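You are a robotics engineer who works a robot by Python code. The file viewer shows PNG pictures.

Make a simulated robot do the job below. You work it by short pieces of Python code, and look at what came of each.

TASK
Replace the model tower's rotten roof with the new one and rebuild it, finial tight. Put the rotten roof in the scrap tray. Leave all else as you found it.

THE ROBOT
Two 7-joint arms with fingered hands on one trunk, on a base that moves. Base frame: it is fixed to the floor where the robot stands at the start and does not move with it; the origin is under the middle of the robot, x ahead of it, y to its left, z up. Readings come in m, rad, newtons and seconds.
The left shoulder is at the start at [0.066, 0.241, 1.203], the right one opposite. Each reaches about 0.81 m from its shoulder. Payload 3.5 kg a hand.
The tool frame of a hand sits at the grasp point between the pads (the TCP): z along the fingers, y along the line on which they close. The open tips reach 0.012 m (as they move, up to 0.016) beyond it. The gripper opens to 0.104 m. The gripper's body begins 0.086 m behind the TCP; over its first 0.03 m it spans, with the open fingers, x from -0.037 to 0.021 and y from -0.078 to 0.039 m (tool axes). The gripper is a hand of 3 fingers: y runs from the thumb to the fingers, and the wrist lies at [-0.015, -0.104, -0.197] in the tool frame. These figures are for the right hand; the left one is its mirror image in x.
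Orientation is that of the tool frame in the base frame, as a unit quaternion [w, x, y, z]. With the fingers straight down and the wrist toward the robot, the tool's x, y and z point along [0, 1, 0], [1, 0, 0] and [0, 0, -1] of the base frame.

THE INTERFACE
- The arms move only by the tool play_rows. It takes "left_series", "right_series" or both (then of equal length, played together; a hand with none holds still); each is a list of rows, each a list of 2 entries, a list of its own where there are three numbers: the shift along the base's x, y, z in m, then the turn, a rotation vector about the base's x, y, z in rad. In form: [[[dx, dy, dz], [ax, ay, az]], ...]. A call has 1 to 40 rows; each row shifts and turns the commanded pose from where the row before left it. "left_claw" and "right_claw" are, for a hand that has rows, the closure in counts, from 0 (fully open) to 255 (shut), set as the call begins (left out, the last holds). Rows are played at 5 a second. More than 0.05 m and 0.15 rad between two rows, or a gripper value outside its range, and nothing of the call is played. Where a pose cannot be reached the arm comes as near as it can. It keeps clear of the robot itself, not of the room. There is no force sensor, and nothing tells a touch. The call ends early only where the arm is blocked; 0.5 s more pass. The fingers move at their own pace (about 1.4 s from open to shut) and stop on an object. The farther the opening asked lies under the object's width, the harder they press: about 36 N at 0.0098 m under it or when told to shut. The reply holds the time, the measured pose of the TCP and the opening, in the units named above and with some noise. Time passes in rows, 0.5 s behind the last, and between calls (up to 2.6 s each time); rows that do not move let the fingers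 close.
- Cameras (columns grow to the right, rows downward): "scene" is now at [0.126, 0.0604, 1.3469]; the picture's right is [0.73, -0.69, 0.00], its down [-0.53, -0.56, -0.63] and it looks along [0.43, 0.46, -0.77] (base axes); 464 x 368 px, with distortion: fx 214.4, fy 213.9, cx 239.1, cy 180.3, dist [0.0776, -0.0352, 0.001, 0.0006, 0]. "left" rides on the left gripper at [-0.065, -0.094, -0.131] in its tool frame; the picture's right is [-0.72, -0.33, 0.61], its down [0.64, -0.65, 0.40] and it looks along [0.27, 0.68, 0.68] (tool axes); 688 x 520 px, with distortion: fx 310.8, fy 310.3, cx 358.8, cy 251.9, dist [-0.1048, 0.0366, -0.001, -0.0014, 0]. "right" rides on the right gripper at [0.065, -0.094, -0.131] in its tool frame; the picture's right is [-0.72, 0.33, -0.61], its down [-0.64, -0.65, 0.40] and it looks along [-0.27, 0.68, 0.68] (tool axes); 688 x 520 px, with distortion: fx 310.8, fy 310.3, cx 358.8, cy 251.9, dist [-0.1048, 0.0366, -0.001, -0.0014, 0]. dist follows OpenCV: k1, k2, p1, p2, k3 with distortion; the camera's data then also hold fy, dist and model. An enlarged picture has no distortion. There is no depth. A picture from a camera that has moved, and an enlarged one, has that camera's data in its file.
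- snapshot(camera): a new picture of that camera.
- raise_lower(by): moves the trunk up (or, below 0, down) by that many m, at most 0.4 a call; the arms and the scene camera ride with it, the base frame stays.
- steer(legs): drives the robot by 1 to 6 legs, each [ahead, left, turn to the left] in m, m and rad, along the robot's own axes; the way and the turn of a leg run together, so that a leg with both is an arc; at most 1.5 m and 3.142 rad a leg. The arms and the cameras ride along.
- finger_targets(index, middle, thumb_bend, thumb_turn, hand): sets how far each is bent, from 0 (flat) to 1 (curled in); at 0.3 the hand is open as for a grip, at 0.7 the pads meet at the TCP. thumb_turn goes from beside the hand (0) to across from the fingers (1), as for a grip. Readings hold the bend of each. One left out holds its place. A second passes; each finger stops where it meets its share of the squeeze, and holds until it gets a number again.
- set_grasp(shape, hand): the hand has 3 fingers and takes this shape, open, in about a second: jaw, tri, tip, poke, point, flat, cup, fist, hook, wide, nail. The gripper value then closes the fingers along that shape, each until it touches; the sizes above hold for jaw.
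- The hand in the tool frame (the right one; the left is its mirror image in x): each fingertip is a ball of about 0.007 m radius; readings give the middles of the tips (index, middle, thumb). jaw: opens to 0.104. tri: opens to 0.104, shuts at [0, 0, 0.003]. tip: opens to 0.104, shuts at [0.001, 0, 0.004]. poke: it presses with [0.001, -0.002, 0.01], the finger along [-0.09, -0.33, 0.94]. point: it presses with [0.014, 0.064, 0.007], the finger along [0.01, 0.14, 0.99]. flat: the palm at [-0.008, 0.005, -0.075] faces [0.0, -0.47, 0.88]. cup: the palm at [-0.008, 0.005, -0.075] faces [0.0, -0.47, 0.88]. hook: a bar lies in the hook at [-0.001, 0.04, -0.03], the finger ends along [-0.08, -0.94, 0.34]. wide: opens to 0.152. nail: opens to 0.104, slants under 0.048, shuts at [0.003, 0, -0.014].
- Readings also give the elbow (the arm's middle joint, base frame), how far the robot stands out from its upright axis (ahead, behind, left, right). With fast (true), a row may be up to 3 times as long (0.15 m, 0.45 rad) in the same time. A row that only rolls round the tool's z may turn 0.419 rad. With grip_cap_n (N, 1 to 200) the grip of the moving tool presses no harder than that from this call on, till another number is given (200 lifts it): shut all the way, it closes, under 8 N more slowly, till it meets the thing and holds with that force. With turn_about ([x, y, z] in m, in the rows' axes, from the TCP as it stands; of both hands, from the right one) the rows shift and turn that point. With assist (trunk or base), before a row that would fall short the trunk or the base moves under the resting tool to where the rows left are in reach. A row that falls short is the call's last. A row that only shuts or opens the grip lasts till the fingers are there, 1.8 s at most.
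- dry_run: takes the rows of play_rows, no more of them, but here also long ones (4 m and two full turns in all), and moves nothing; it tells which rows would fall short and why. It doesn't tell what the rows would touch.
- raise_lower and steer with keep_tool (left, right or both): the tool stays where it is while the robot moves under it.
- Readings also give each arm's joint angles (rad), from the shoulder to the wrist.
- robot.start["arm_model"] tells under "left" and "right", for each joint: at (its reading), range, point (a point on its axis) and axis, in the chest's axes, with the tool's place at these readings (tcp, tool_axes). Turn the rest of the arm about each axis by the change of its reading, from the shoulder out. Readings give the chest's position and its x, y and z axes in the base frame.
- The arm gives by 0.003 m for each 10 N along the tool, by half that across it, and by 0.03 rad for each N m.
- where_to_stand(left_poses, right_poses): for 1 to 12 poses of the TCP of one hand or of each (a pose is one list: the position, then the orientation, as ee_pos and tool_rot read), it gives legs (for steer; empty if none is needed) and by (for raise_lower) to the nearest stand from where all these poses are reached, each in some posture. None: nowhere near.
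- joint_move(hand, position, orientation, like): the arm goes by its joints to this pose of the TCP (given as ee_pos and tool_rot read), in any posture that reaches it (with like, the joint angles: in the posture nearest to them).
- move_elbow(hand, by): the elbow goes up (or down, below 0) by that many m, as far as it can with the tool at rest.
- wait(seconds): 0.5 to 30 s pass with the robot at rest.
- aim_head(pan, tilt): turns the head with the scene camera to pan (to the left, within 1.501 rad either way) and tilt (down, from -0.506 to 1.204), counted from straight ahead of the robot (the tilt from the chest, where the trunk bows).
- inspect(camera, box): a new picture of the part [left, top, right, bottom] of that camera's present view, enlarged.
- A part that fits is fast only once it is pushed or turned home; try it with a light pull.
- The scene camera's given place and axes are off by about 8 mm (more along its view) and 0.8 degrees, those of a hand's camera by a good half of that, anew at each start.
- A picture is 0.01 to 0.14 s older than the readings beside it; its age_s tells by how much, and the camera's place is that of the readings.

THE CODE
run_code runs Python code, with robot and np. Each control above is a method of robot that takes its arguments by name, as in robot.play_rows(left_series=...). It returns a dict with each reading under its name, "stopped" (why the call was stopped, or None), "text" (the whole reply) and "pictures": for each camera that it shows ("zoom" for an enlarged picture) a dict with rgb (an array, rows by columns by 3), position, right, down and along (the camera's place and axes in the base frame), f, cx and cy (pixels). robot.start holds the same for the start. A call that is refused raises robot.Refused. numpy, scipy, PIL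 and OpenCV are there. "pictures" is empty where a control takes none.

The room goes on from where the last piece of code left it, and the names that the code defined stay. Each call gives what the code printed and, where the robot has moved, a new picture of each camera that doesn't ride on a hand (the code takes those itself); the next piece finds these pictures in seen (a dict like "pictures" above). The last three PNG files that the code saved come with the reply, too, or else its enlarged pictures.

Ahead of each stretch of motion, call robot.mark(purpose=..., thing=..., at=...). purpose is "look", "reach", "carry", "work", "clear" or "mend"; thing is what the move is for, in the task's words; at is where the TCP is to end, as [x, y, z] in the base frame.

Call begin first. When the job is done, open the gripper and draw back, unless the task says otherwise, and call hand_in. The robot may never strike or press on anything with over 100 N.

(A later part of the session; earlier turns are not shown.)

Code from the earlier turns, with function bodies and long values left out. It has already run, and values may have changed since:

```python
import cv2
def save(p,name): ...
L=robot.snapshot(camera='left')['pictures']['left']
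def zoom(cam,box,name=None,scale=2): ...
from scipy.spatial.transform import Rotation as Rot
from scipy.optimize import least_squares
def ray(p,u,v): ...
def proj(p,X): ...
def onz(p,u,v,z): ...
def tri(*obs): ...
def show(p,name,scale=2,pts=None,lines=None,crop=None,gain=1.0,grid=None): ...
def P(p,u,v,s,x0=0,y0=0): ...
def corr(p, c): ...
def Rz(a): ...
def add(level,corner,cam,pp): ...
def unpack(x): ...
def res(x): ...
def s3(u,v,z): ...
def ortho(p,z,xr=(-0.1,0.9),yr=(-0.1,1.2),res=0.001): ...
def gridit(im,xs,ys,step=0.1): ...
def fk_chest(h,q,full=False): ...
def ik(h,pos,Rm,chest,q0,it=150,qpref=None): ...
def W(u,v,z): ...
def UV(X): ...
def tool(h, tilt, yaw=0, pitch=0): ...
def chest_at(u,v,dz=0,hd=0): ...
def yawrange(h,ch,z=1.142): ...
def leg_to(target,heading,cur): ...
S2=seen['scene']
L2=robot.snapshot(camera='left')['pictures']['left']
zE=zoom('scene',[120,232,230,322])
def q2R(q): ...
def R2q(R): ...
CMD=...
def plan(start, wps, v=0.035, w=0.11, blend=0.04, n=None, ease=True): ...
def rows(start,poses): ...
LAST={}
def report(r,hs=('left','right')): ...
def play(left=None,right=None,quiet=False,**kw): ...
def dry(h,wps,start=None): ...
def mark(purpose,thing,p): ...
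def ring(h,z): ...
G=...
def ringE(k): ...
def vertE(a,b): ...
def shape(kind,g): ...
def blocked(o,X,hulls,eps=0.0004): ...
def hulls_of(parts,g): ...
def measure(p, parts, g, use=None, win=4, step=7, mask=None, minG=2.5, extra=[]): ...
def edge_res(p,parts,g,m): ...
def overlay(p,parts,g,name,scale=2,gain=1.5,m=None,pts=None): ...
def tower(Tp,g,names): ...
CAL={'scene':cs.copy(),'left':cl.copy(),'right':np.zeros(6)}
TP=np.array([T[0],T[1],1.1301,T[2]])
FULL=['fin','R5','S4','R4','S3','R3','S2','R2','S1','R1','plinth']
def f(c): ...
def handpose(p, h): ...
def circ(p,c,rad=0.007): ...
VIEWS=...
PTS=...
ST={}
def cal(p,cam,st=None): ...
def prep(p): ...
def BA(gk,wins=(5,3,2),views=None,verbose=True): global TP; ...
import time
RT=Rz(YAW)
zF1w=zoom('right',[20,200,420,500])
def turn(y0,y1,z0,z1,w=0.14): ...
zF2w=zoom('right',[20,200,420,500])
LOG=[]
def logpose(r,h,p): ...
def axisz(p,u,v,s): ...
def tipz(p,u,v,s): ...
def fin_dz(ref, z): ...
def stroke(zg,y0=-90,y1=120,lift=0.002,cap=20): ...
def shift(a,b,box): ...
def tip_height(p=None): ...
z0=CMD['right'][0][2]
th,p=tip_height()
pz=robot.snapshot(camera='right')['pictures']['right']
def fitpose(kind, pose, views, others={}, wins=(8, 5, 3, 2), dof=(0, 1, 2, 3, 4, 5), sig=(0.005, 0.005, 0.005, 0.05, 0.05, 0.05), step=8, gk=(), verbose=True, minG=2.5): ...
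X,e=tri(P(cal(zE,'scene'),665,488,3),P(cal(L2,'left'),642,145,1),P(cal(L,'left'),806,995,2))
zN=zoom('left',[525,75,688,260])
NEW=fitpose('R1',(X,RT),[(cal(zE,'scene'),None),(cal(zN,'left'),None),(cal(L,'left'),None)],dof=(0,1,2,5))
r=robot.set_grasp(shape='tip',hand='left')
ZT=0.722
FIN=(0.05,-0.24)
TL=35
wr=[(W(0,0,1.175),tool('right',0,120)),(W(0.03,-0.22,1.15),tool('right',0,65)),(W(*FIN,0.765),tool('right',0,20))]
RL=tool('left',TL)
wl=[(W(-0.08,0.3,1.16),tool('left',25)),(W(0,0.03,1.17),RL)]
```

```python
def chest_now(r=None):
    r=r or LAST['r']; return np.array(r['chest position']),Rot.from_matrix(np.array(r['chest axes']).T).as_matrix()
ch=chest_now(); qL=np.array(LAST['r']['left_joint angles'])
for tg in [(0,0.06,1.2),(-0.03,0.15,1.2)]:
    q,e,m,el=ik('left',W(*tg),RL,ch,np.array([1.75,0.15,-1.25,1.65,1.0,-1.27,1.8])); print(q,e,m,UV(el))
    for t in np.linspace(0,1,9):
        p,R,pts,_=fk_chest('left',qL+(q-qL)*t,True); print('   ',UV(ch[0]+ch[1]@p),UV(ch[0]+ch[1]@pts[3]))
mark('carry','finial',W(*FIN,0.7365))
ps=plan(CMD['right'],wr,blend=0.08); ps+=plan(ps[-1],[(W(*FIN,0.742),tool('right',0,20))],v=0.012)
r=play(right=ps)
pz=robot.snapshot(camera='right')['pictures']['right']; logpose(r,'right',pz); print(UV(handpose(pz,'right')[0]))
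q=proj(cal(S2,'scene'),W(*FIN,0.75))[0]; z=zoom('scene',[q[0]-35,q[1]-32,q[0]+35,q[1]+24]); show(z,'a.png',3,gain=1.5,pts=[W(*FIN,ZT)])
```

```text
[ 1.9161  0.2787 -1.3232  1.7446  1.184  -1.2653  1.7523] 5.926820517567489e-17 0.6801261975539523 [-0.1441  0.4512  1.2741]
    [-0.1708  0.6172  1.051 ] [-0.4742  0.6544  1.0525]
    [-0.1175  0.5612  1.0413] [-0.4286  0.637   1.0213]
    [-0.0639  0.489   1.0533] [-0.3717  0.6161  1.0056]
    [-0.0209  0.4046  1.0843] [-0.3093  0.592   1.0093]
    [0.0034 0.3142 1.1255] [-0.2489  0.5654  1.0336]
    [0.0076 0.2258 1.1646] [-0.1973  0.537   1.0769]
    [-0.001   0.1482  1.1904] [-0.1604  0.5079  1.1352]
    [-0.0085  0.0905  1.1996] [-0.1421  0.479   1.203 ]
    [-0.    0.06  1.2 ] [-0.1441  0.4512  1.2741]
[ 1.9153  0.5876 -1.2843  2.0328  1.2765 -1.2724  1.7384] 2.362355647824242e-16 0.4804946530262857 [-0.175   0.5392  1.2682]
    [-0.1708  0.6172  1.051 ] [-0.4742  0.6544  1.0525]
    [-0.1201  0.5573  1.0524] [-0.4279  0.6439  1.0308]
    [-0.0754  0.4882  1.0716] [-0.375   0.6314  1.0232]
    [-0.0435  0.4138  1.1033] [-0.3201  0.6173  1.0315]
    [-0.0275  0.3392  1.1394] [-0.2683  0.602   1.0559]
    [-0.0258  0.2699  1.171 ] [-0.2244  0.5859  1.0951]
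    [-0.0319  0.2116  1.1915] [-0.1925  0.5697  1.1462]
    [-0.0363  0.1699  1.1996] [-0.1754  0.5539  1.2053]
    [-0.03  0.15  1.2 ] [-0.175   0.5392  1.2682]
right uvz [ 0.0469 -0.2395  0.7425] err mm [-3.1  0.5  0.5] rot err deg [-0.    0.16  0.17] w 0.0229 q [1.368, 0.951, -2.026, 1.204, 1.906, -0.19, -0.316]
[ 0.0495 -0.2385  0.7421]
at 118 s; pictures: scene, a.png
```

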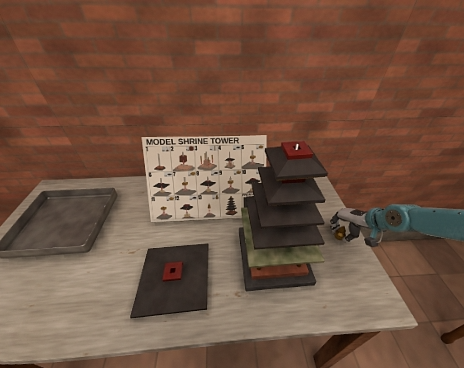

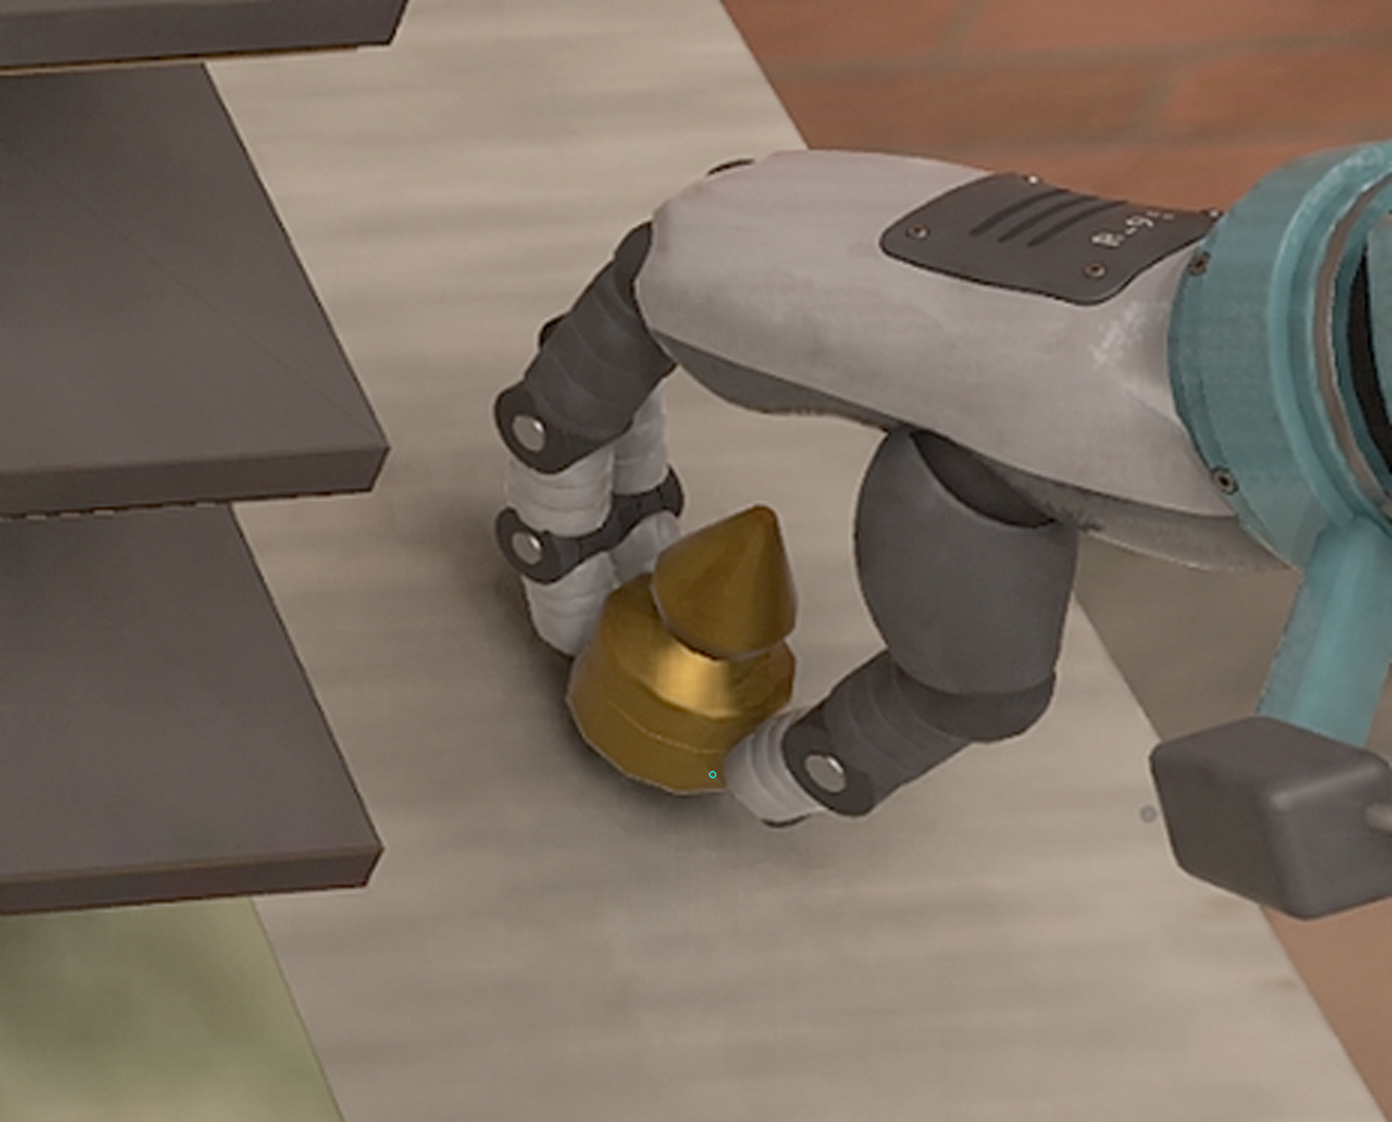

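```python
r=play(right=[(W(*FIN,z),tool('right',0,20)) for z in (0.739,0.7365,0.7348)])
pz=robot.snapshot(camera='right')['pictures']['right']; logpose(r,'right',pz); print(UV(handpose(pz,'right')[0]))
z_=zoom('scene',[q[0]-35,q[1]-32,q[0]+35,q[1]+24]); 
def hcirc(c,rad,n=25): a=np.linspace(0,2*np.pi,n); return c+rad*np.c_[np.cos(a),np.sin(a),0*a]
show(cal(z_,'scene'),'a.png',3,gain=1.5,lines=[hcirc(W(*FIN,ZT),0.015)])
show(zoom('right',[230,215,450,400]),'b.png',2,gain=1.5)
```

```text
right uvz [ 0.047  -0.2406  0.7329] err mm [-3.  -0.6 -1.9] rot err deg [-0.    0.16  0.17] w 0.0229 q [1.316, 0.941, -1.972, 1.169, 1.934, -0.197, -0.372]
[ 0.0482 -0.2402  0.7334]
at 122 s; pictures: scene, a.png, b.png
```

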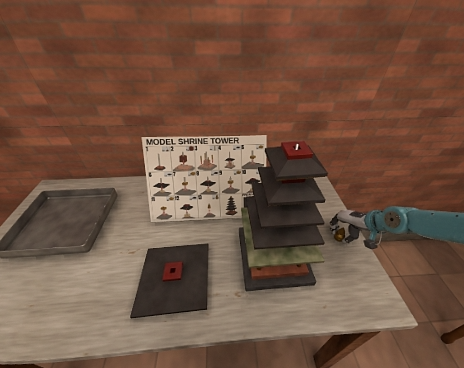

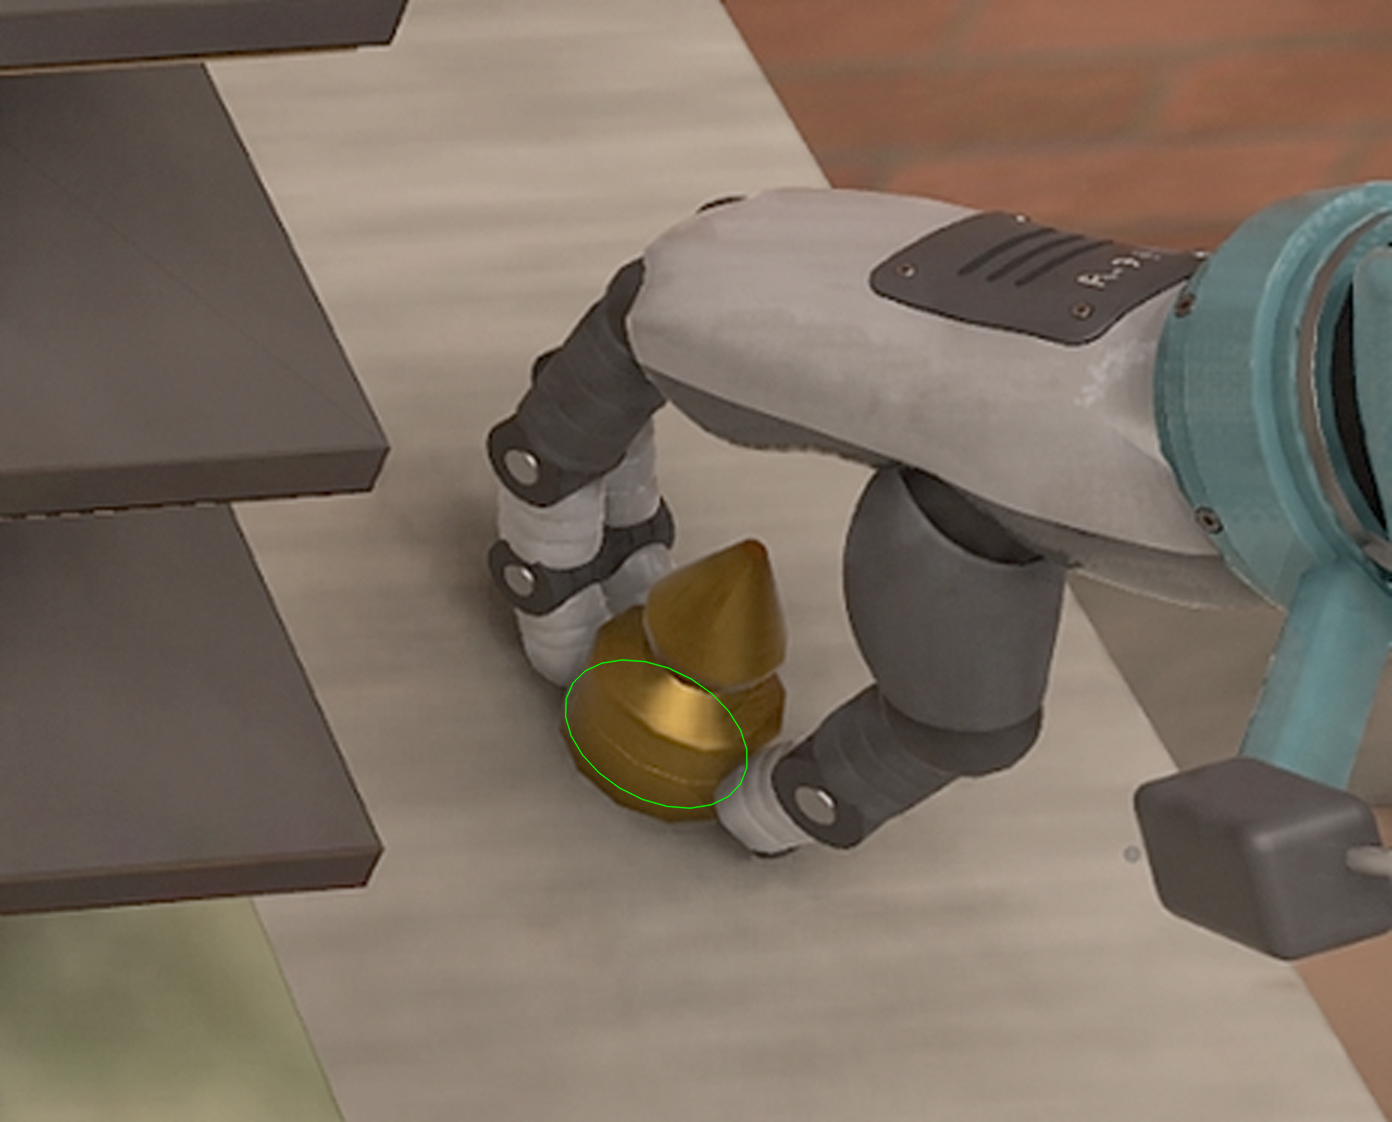

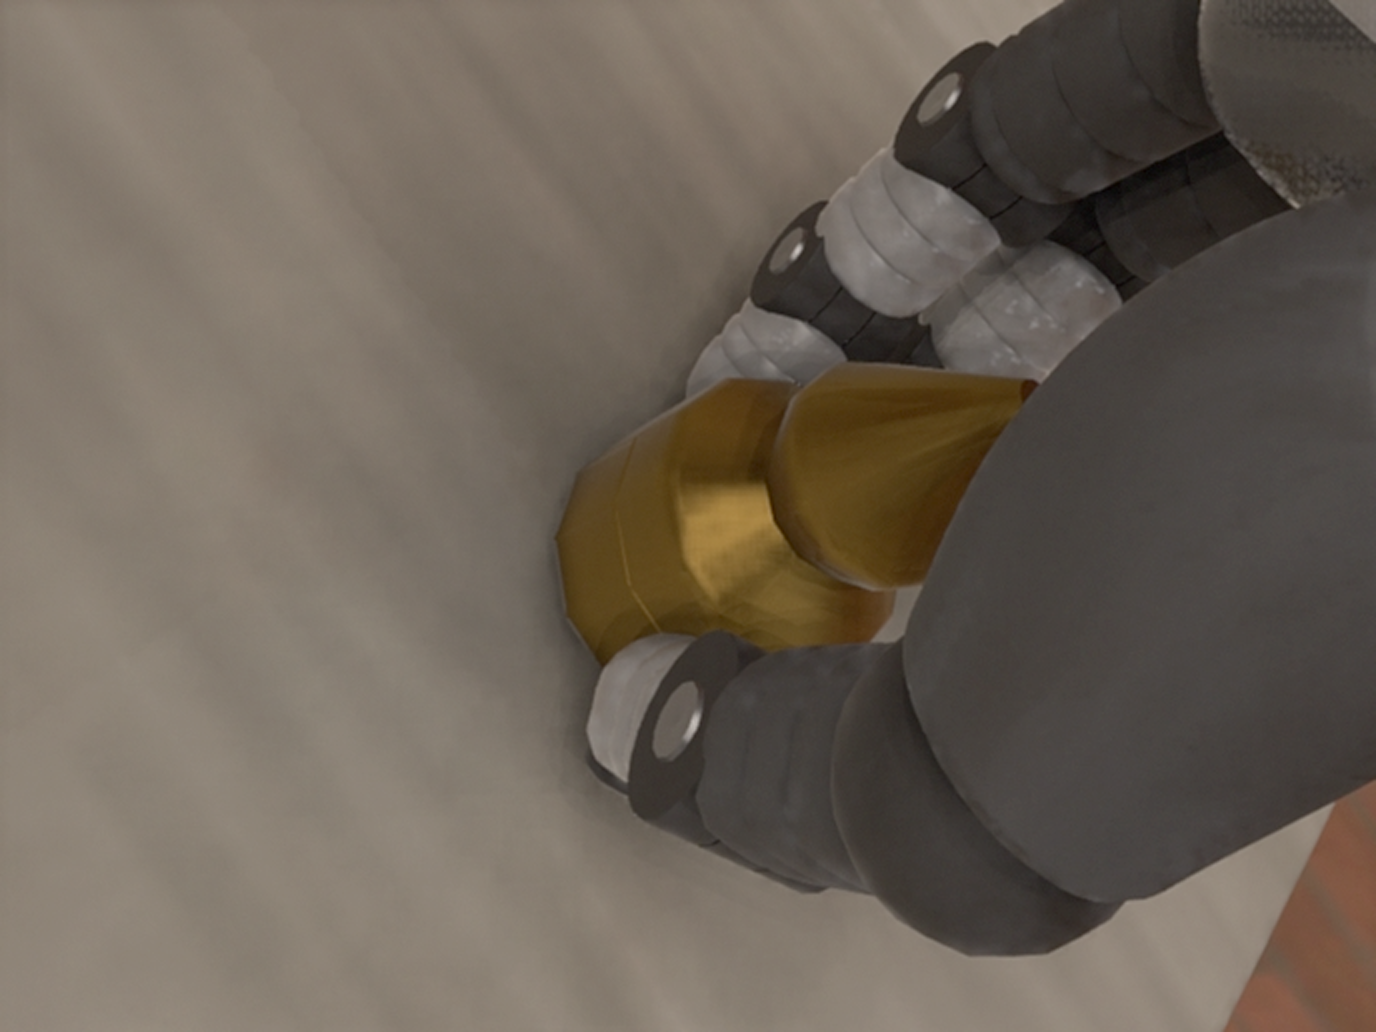

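```python
h1=handpose(LOG[-2][3],'right')[0]; h2=handpose(LOG[-1][3],'right')[0]
c1=cal(z,'scene'); c2=cal(z_,'scene'); off=np.array([0,0,0.02])
print('pred cmd',proj(c2,W(*FIN,0.7348)+off)-proj(c1,W(*FIN,0.742)+off))
print('pred cam',proj(c2,h2+off)-proj(c1,h1+off))
print('pred read',proj(c2,LOG[-1][1]+off)-proj(c1,LOG[-2][1]+off))
def tshift(a,b,box,rng=30):
    x0,y0,x1,y1=box; g=lambda p:cv2.cvtColor(p['rgb'],cv2.COLOR_RGB2GRAY).astype(np.float32)
    A=g(a)[y0:y1,x0:x1]; B=g(b); X0=max(x0-rng,0);Y0=max(y0-rng,0)
    m=cv2.matchTemplate(B[Y0:y1+rng,X0:x1+rng],A,cv2.TM_CCOEFF_NORMED); j,i=np.unravel_index(m.argmax(),m.shape)
    M=np.array([[1,0,X0+i],[0,1,Y0+j]],np.float32); cc,M=cv2.findTransformECC(A,B,M,cv2.MOTION_TRANSLATION,(3,100,1e-6),None,3)
    return M[:,2]-[x0,y0],cc
print('finial',tshift(z,z_,(205,165,270,240)),'roof',tshift(z,z_,(90,130,140,180)),proj(c2,W(-.07,-.07,0.975))-proj(c1,W(-.07,-.07,0.975)))
print(z['position'],z_['position'])
```

```text
pred cmd [[-4.6637  8.5774]]
pred cam [[-1.1826 12.2365]]
pred read [[-4.2755 11.1303]]
finial (array([-3.0524, 10.8437]), 0.9863166829650314) roof (array([ 0.0074, -0.0586]), 0.9976043063033986) [[0. 0.]]
[0.0312 0.4185 1.3599] [0.0312 0.4185 1.3599]
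at 122 s; pictures: none, as the robot has not moved
```

```python
r=play(right=[(W(*FIN,zz),tool('right',0,20)) for zz in (0.7335,0.7323)])
pz=robot.snapshot(camera='right')['pictures']['right']; logpose(r,'right',pz); print(UV(handpose(pz,'right')[0]))
z__=zoom('scene',[q[0]-35,q[1]-32,q[0]+35,q[1]+24])
print('finial',tshift(z_,z__,(205,175,265,250)),'roof',tshift(z_,z__,(90,130,140,180)),'hand',tshift(z_,z__,(280,70,380,130)))
```

```text
right uvz [ 0.0496 -0.2406  0.7315] err mm [-0.4 -0.6 -0.8] rot err deg [-0.08  0.08  0.17] w 0.0229 q [1.304, 0.937, -1.955, 1.159, 1.943, -0.202, -0.389]
[ 0.0506 -0.2404  0.7324]
finial (array([-0.8839, -1.5225]), 0.9902144511957179) roof (array([-0.1762, -0.2823]), 0.9968853582880264) hand (array([-1.7537, -0.6583]), 0.9974793666535334)
at 126 s; pictures: scene, 124_zoom.png
```

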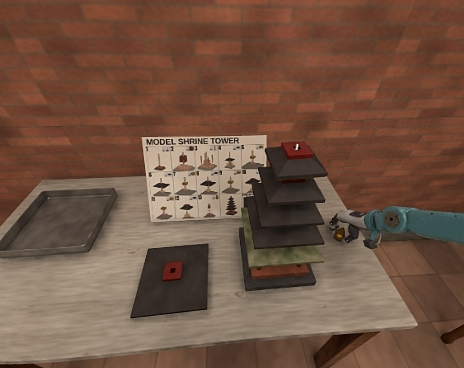

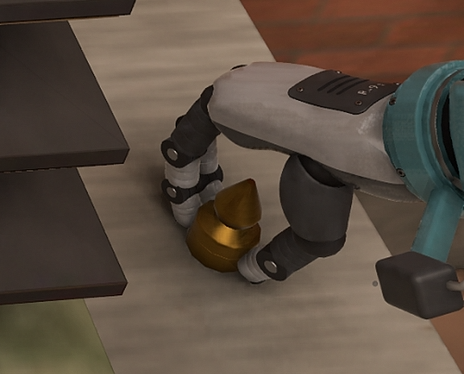

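```python
ZT=0.720
RR=tool('right',TL)
WAITR=(W(-0.02,-0.17,1.13),RR)
mark('clear','finial',WAITR[0])
r=play(right=[CMD['right']],right_claw=125,quiet=True)
ps=plan(CMD['right'],[(W(*FIN,0.83),tool('right',0,20)),(W(0.0,-0.23,1.02),tool('right',25,5)),WAITR],blend=0.06)
r=play(right=ps)
r=robot.set_grasp(shape='tip',hand='right')
mark('reach','top roof',W(0,0,1.127))
tgt=(W(0,0.07,1.205),RL)
qq,e,m,el=ik('left',tgt[0],RL,chest_now(),np.array([1.75,0.15,-1.25,1.65,1.0,-1.27,1.8]))
r=robot.joint_move(hand='left',position=[float(x) for x in tgt[0]],orientation=R2q(RL),like=[float(x) for x in qq]); CMD['left']=tgt; LAST['r']=r; report(r)
L4=robot.snapshot(camera='left')['pictures']['left']; R4=robot.snapshot(camera='right')['pictures']['right']
NOFIN=FULL[1:]
overlay(cal(L4,'left'),tower(TP,G,NOFIN),G,'a.png'); overlay(cal(R4,'right'),tower(TP,G,NOFIN),G,'b.png')
```

```text
right uvz [-0.0199 -0.1692  1.1275] err mm [ 0.1  0.8 -2.5] rot err deg [-0.27  0.1   0.3 ] w 0.0528 q [2.046, 1.491, -1.672, 1.918, 1.88, -0.958, 0.6]
left uvz [0.0005 0.0703 1.2052] err mm [0.5 0.3 0.2] rot err deg [-0.13  0.02 -0.31] w 0.0979 q [1.878, 0.3, -1.271, 1.759, 1.176, -1.3, 1.716]
right uvz [-0.0203 -0.1691  1.1278] err mm [-0.3  0.9 -2.2] rot err deg [-0.22  0.23  0.44] w 0.1012 q [2.04, 1.489, -1.676, 1.916, 1.88, -0.951, 0.597]
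at 137 s; pictures: scene, a.png, b.png
```

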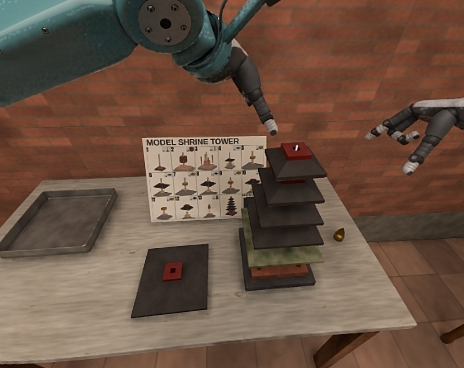

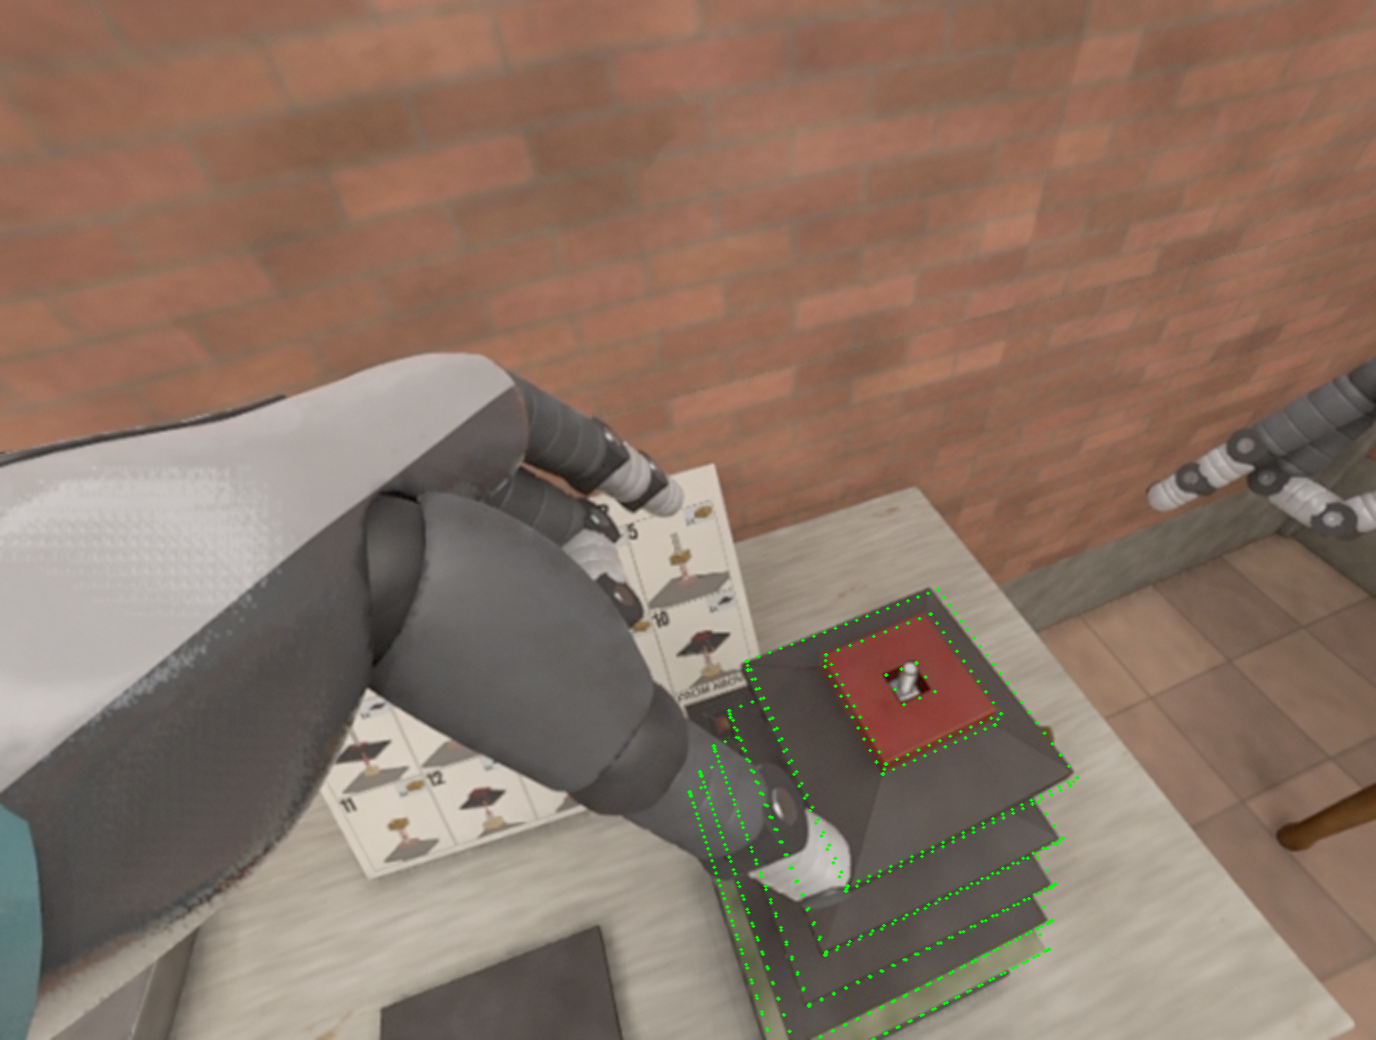

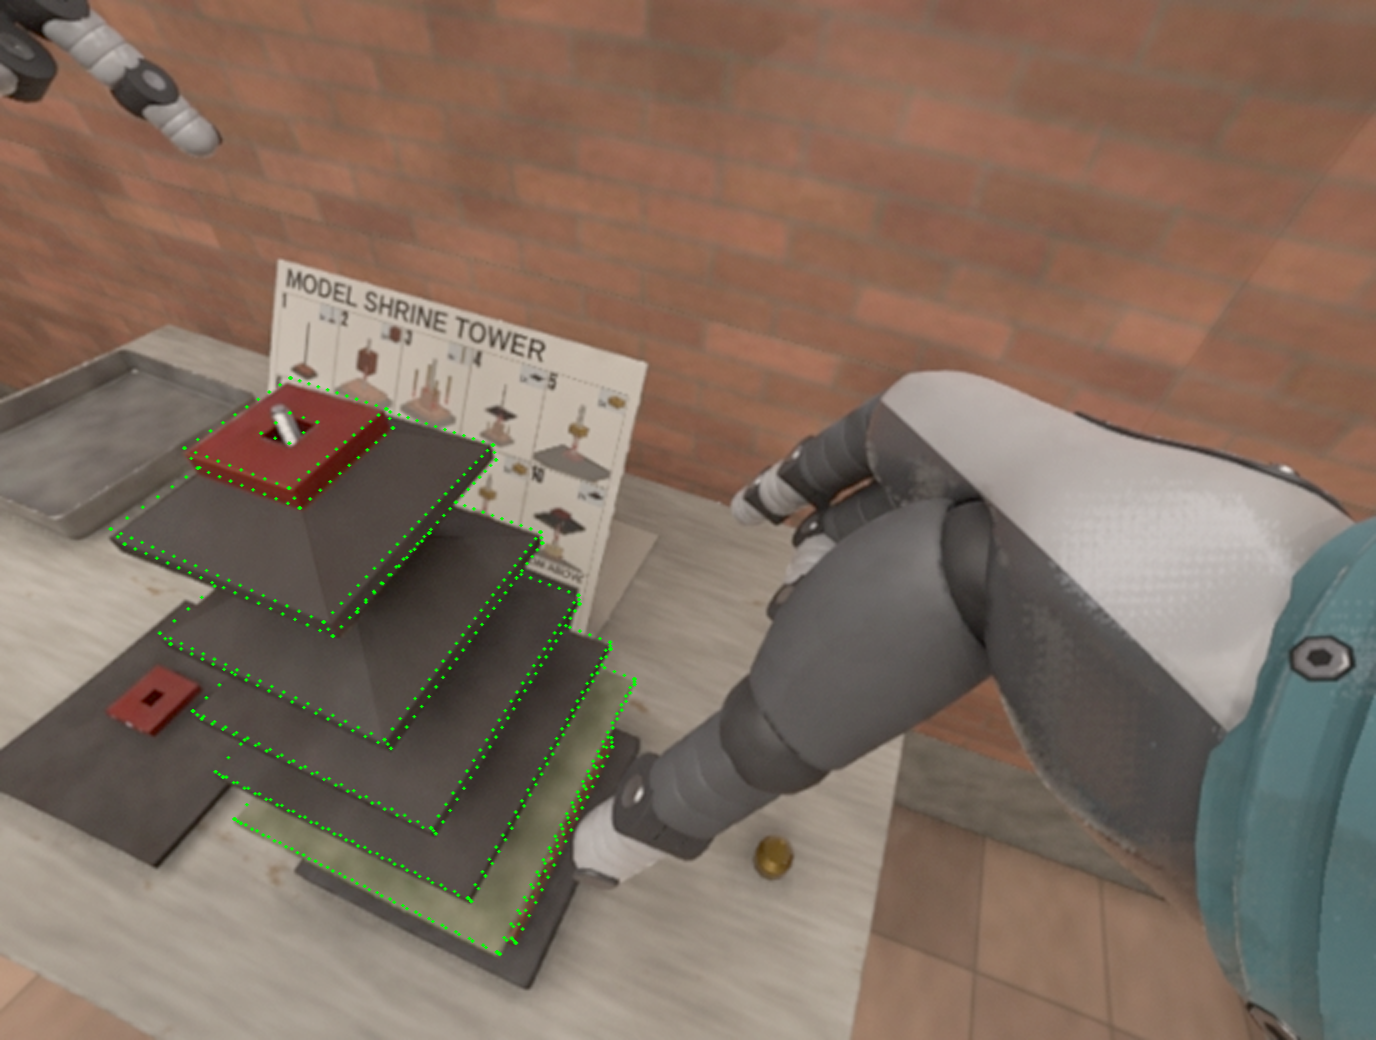

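```python
def hand_spheres(h,pose,tips):
    s=1 if h=='right' else -1; ti,tm,tt=[np.array(t) for t in tips]
    chains=[[(tt,0.0105),(tt+[0,-0.002,-0.02],0.013),(np.array([0.002*s,0.6*tt[1]-0.018,-0.052]),0.015),(np.array([0.003*s,0.3*tt[1]-0.026,-0.085]),0.024),(np.array([0,-0.04,-0.12]),0.028)],
            [(ti,0.009),(ti+[0.001*s,0.011,-0.011],0.011),(np.array([0.005*s,0.7*ti[1]+0.026,-0.033]),0.012),(np.array([0.008*s,0.04,-0.075]),0.018),(np.array([0,-0.01,-0.12]),0.035),(np.array([-0.01*s,-0.07,-0.17]),0.04)]]
    if tm[2]<-0.02: chains.append([(tm,0.009),(np.array([-0.01*s,0.012,-0.028]),0.012),(np.array([-0.012*s,0.035,-0.03]),0.012),(np.array([-0.012*s,0.04,-0.075]),0.015)])
    else: chains.append([(tm,0.009),(tm+[0,0.012,-0.011],0.011),(np.array([-0.014*s,0.7*tm[1]+0.03,-0.033]),0.012),(np.array([-0.014*s,0.04,-0.075]),0.015)])
    C=[];Rr=[]
    for c in chains:
        for (a,ra),(b,rb) in zip(c[:-1],c[1:]):
            for t in np.linspace(0,1,5): C.append(a+(b-a)*t); Rr.append(ra+(rb-ra)*t)
    return np.array(C)@pose[1].T+pose[0],np.array(Rr)
def handmask(r=None,hs=('left','right')):
    r=r or LAST['r']; CR=[hand_spheres(h,(np.array(r[h+'_ee_pos']),q2R(r[h+'_tool_rot'])),r[h+'_fingertips']) for h in hs]
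    C=np.concatenate([c for c,_ in CR]); Rr=np.concatenate([x for _,x in CR])
    def m(p,X,q):
        o=p['position']; D=X-o; Ln=np.linalg.norm(D,axis=1); D=D/Ln[:,None]; t=np.clip(D@(C-o).T,0,Ln[:,None])
        d=np.linalg.norm(o+t[:,:,None]*D[:,None,:]-C[None],axis=2); return (d<Rr[None]).any(1)
    return m
def box_of(cam,pts,pad=10,ref=None):
    p=ref or robot.snapshot(camera=cam)['pictures'][cam]; q=proj(cal(p,cam),pts); h,w=p['rgb'].shape[:2]
    b=[max(0,q[:,0].min()-pad),max(0,q[:,1].min()-pad),min(w,q[:,0].max()+pad),min(h,q[:,1].max()+pad)]
    return [int(round(x)) for x in b]
def look(cam,pts,pad=10):
    return zoom(cam,box_of(cam,pts,pad))
hm=handmask()
zL4=zoom('left',[340,280,560,520]); zR4=zoom('right',[40,175,340,505]); zS5=zoom('scene',[235,125,345,250]); zS6=zoom('scene',[222,195,352,298])
LOW=['R4','R3','R2','R1','plinth']
def fakemask(p,h,tips):
    C,Rr=hand_spheres(h,handpose(p,h),tips)
    def m(p,X,q):
        o=p['position']; D=X-o; Ln=np.linalg.norm(D,axis=1); D=D/Ln[:,None]; t=np.clip(D@(C-o).T,0,Ln[:,None])
        return (np.linalg.norm(o+t[:,:,None]*D[:,None,:]-C[None],axis=2)<Rr[None]).any(1)
    return m
tf=[[0.0041,0.0164,0.0048],[-0.0113,0.0167,0.0033],[0.0006,-0.0198,0.0029]]
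VIEWS+=[dict(p=zL4,cam='left',st='l2',names=NOFIN,use=LOW,mask=hm),dict(p=zR4,cam='right',st='r2',names=NOFIN,use=LOW,mask=hm),
        dict(p=zF1w,cam='right',st='r3',names=FULL,use=LOW,mask=fakemask(zF1w,'right',tf)),dict(p=zF2w,cam='right',st='r4',names=FULL,use=LOW,mask=fakemask(zF2w,'right',tf)),
        dict(p=zS6,cam='scene',st='s3',names=NOFIN,use=LOW)]
VIEWS[2]['mask']=handmask(robot.start,('left',))
import inspect as _i
src=_i.getsource(BA) if False else None
def BA(gk,wins=(5,3,2),views=None,verbose=True):
    global TP
    views=views or VIEWS; cams=['scene','left','right']; sts=sorted(set(v['st'] for v in views))
    for win in wins:
        ms=[]
        for v in views:
            prep(v['p']); ms.append(measure(cal(v['p'],v['cam'],v['st']),tower(TP,G,v['names']),G,use=v.get('use'),win=win,step=14,mask=v.get('mask')))
        def un(x):
            c={k:x[6*i:6*i+6] for i,k in enumerate(cams)}; tp=x[18:22]; g=dict(G); g.update(zip(gk,x[22:22+len(gk)])); o=22+len(gk)
            return c,tp,g,{s:x[o+6*i:o+6*i+6] for i,s in enumerate(sts)}
        def f(x):
            c,tp,g,st=un(x); R=[]
            for v,m in zip(views,ms):
                e=edge_res(corr(v['p'],c[v['cam']]+st[v['st']]),tower(tp,g,v['names']),g,m)/max(0.7,win/4)
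                R.append(0.5*np.sign(e)*np.sqrt(np.log1p(e*e)))
            for p,cam,X,uv,sg in PTS: R.append((proj(corr(p,c[cam]),X)[0]-uv)/(2*sg))
            for k in cams:
                s=1 if k=='scene' else 0.55
                R.append(c[k]/(s*np.array([.005,.005,.008,.008,.008,.008])))
            for s in sts: R.append(st[s]/(np.array([.0003]*3+[.0005]*3) if s[0]=='s' else np.array([.0007]*3+[.002]*3)))
            R.append([(g[k]-G[k])/0.003 for k in gk])
            return np.concatenate(R)
        x0=np.r_[np.concatenate([CAL[k] for k in cams]),TP,[G[k] for k in gk],np.concatenate([ST.get(s,np.zeros(6)) for s in sts])]
        s=least_squares(f,x0,x_scale=0.001,max_nfev=8); c,TP,g,st=un(s.x); CAL.update(c); G.update(g); ST.update(st)
    if verbose:
        sd=np.sqrt(np.diag(np.linalg.inv(s.jac.T@s.jac)))
        print('TP',TP,np.degrees(TP[3]),'sd',sd[18:22]); print(CAL); print({k:round(float(G[k]),5) for k in gk})
        for v,m in zip(views,ms):
            e=edge_res(cal(v['p'],v['cam'],v['st']),tower(TP,G,v['names']),G,m); print(v['st'],len(e),np.round(np.median(np.abs(e)),2),ST[v['st']])
        for p,cam,X,uv,sg in PTS: print(cam,np.round(proj(cal(p,cam),X)[0]-uv,1),end='; ')
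t=time.time(); BA(['hc','tc','rise','te','h1','h2','h3','h4','h5','pitch','hb','zb','tb'],wins=(8,4,2.5)); print(time.time()-t)
overlay(cal(zL4,'left','l2'),tower(TP,G,NOFIN),G,'a.png')
zP=zoom('left',[400,295,515,395]); show(zP,'b.png',2,gain=1.5)
zP2=zoom('scene',[275,132,320,168]); show(zP2,'c.png',3,gain=1.5)
```

```text
TP [0.3971 0.3823 1.128  0.3074] 17.61141329286089 sd [0.0005 0.0004 0.0007 0.0018]
{'scene': array([-0.0047,  0.009 , -0.0072,  0.0007,  0.0097, -0.0124]), 'left': array([ 0.0029, -0.0034,  0.0052, -0.0046,  0.0023, -0.0008]), 'right': array([ 0.0003, -0.0033, -0.0053,  0.006 ,  0.0088,  0.0018])}
{'hc': 0.02374, 'tc': 0.01027, 'rise': 0.01847, 'te': 0.00849, 'h1': 0.09467, 'h2': 0.08273, 'h3': 0.07049, 'h4': 0.05947, 'h5': 0.0496, 'pitch': 0.06171, 'hb': 0.07967, 'zb': -0.36194, 'tb': 0.01879}
s1 191 0.2 [ 0.0001 -0.     -0.0002  0.     -0.      0.    ]
s1 286 0.15 [ 0.0001 -0.     -0.0002  0.     -0.      0.    ]
l1 296 0.31 [-0.0002 -0.0005 -0.0001 -0.0011 -0.0005  0.0012]
s2 215 0.28 [-0.0001  0.      0.0001 -0.      0.     -0.0001]
s2 261 0.24 [-0.0001  0.      0.0001 -0.      0.     -0.0001]
r1 390 0.41 [ 0.0004  0.0004 -0.0001  0.0007  0.0005 -0.0004]
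r1 102 0.53 [ 0.0004  0.0004 -0.0001  0.0007  0.0005 -0.0004]
l2 153 0.32 [ 0.0004  0.0002  0.0002  0.0001  0.001  -0.0013]
r2 230 0.28 [ 0.0003 -0.0005  0.0002  0.0018  0.0012  0.0005]
r3 194 0.46 [ 0.     -0.0002  0.0002 -0.0008  0.001  -0.0001]
r4 194 0.34 [-0.001  -0.0001 -0.0004 -0.0002 -0.0013  0.0005]
s3 260 0.32 [-0.0001  0.0001  0.0001  0.     -0.      0.    ]
right [1.9 1.8]; right [ 0.3 -2.1]; right [ 7.6 10.6]; scene [-1.7 -0.5]; scene [1.  1.1]; scene [ 2.8 -0.6]; 43.06559133529663
at 143 s; pictures: a.png, b.png, c.png
```

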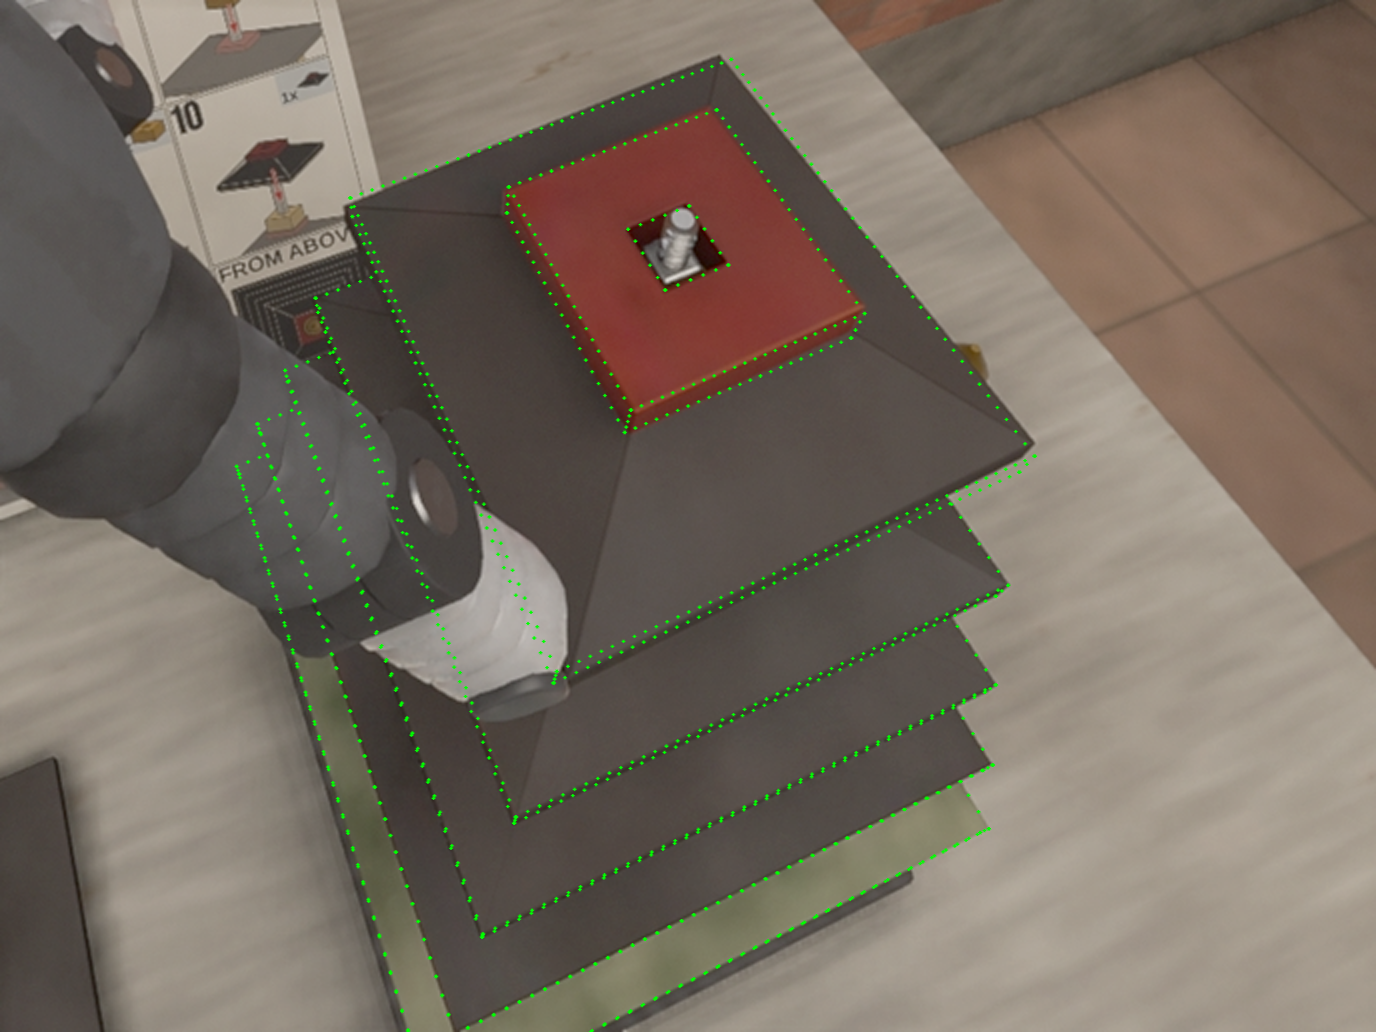

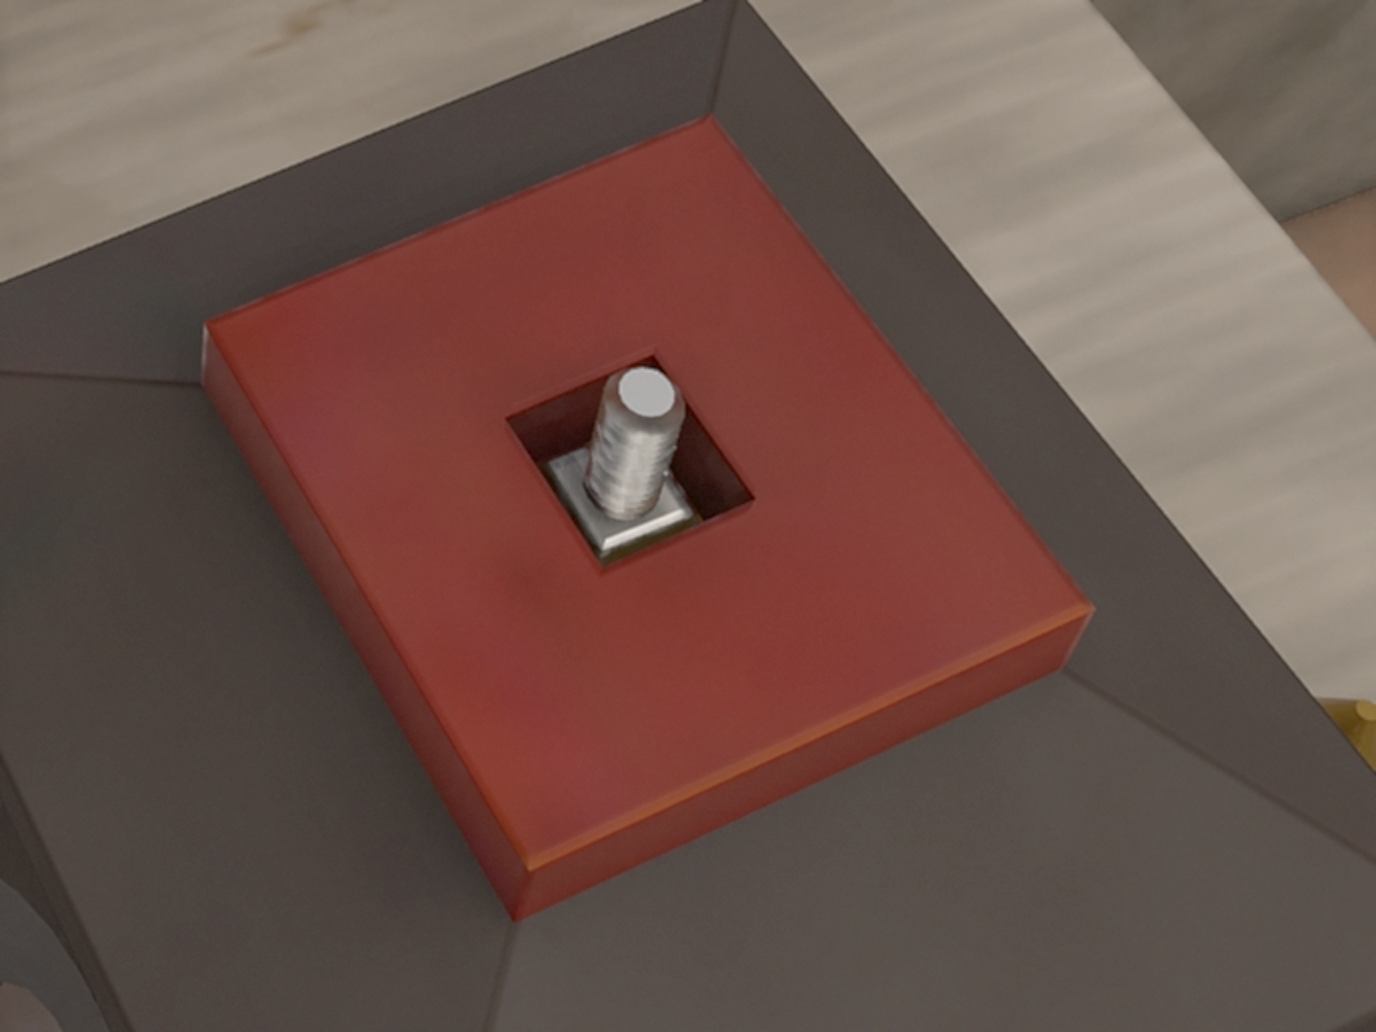

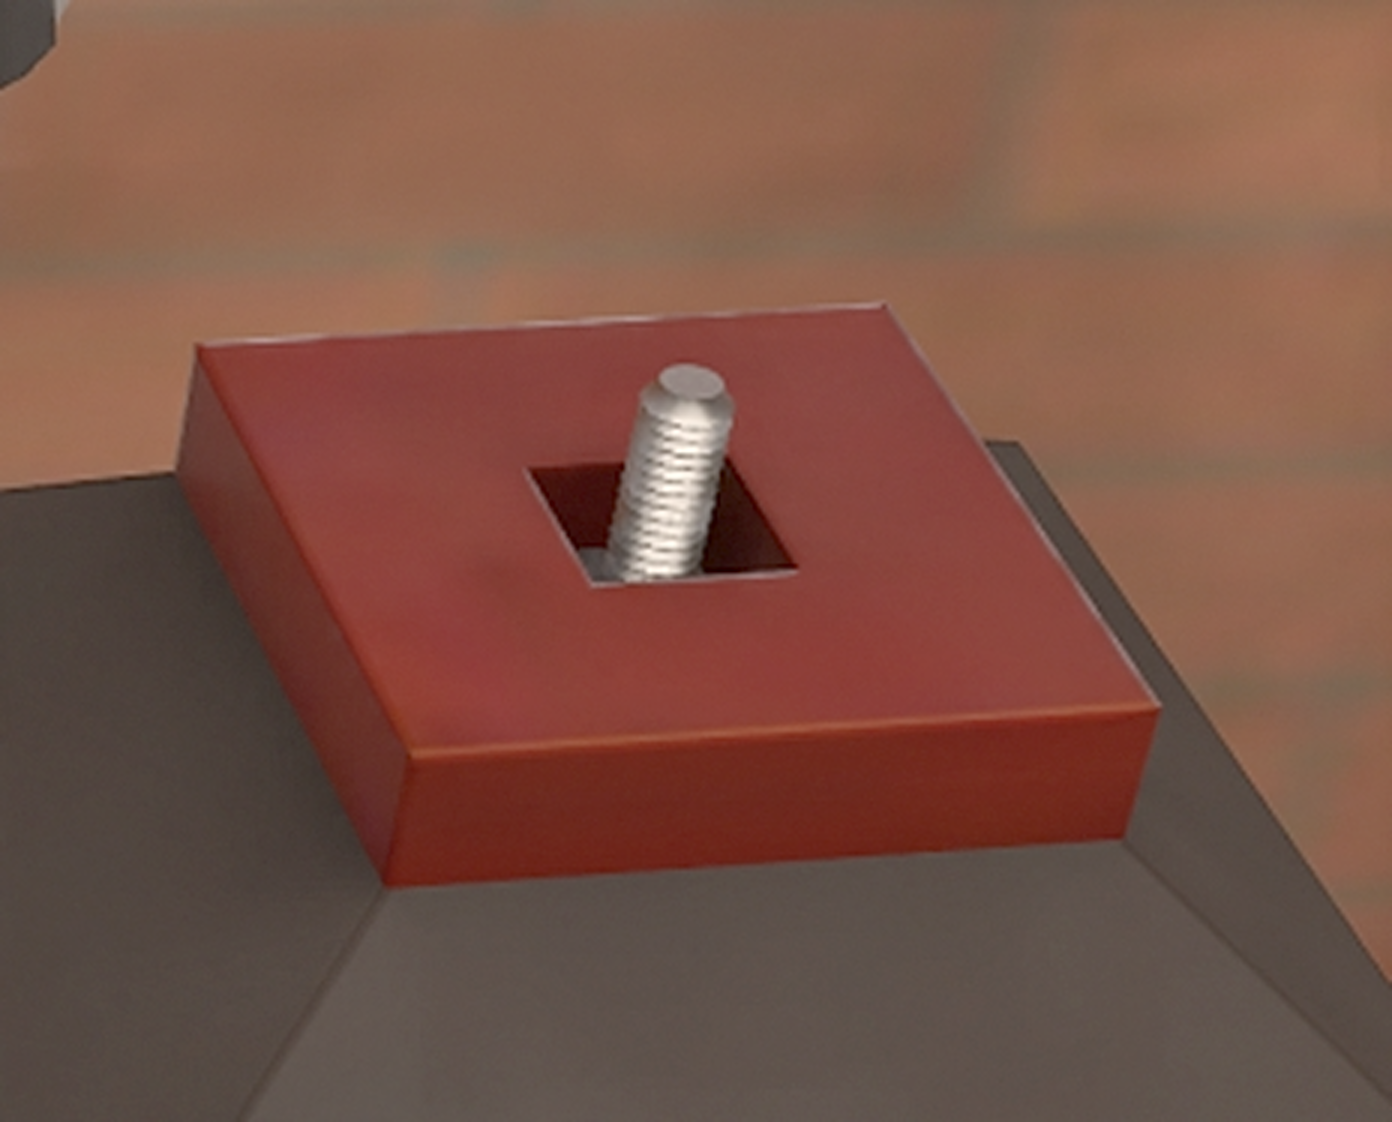

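```python
YAW=TP[3]; RT=Rz(YAW); T0=np.array([TP[0],TP[1],0]); RL=tool('left',TL); RR=tool('right',TL)
G['hs']=0.02; G['ts']=0.022
R5p=fitpose('R5',(W(0,0,1.128),Rz(YAW+0.04)),[(cal(zL4,'left','l2'),hm),(cal(zR4,'right','r2'),hm),(cal(zS5,'scene'),hm)],others={k:v for k,v in tower(TP,G,['R4','S4']).items()},dof=(0,1,2,5))
print('stud top',UV(tri(P(cal(zP,'left','l2'),646,391,2),P(cal(zP2,'scene'),692,382,3))[0]))
def grasp_pose(h,c,R,depth):
    # c: centre of the part's top face; ball centres go 'depth' below it
    return (c+[0,0,-depth]-R@np.array([0,0,0.0035]),R)
g5=grasp_pose('left',R5p[0],Rz(np.radians(1.5))@RL,0.0045)
mark('reach','top roof',g5[0])
ps=plan(CMD['left'],[(g5[0]+RT@[0,0.008,0.03],g5[1]),g5],v=0.018,blend=0.02)
r=play(left=ps,left_claw=92); print(r['left_fingertips'])
def tipsW(r,h): return np.array(r[h+'_ee_pos'])+np.array(r[h+'_fingertips'])@q2R(r[h+'_tool_rot']).T
print([UV(t) for t in tipsW(r,'left')])
bx=np.r_[ring(0.05,1.11),ring(0.04,1.16)]@RT.T+T0
for cam,n,s in (('scene','a.png',3),('left','b.png',2),('right','c.png',2)):
    p=look(cam,bx,4); overlay(cal(p,cam),{'R5':R5p},G,n,s,pts=tipsW(r,'left'))
```

```text
R5 uvz [0.0002 0.0001 1.1282] rot [0.   0.   2.04] sd [0.05 0.05 0.08 1.34] [(247, 0.41), (174, 0.32), (150, 0.42)] {}
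stud top [ 0.0003 -0.0001  1.1381]
left uvz [ 0.0001 -0.0002  1.1257] err mm [-0.  -2.3 -0.8] rot err deg [-0.03  0.16 -0.21] w 0.0681 q [1.775, 0.103, -1.408, 1.674, 0.955, -1.241, 1.883]
[[-0.0001, 0.0407, 0.0045], [0.0093, -0.0044, -0.0474], [-0.0004, -0.0409, 0.0035]]
[array([ 0.0408, -0.002 ,  1.122 ]), array([-0.005 ,  0.0345,  1.1592]), array([-0.0407, -0.0035,  1.1232])]
at 145 s; pictures: scene, a.png, b.png, c.png
```

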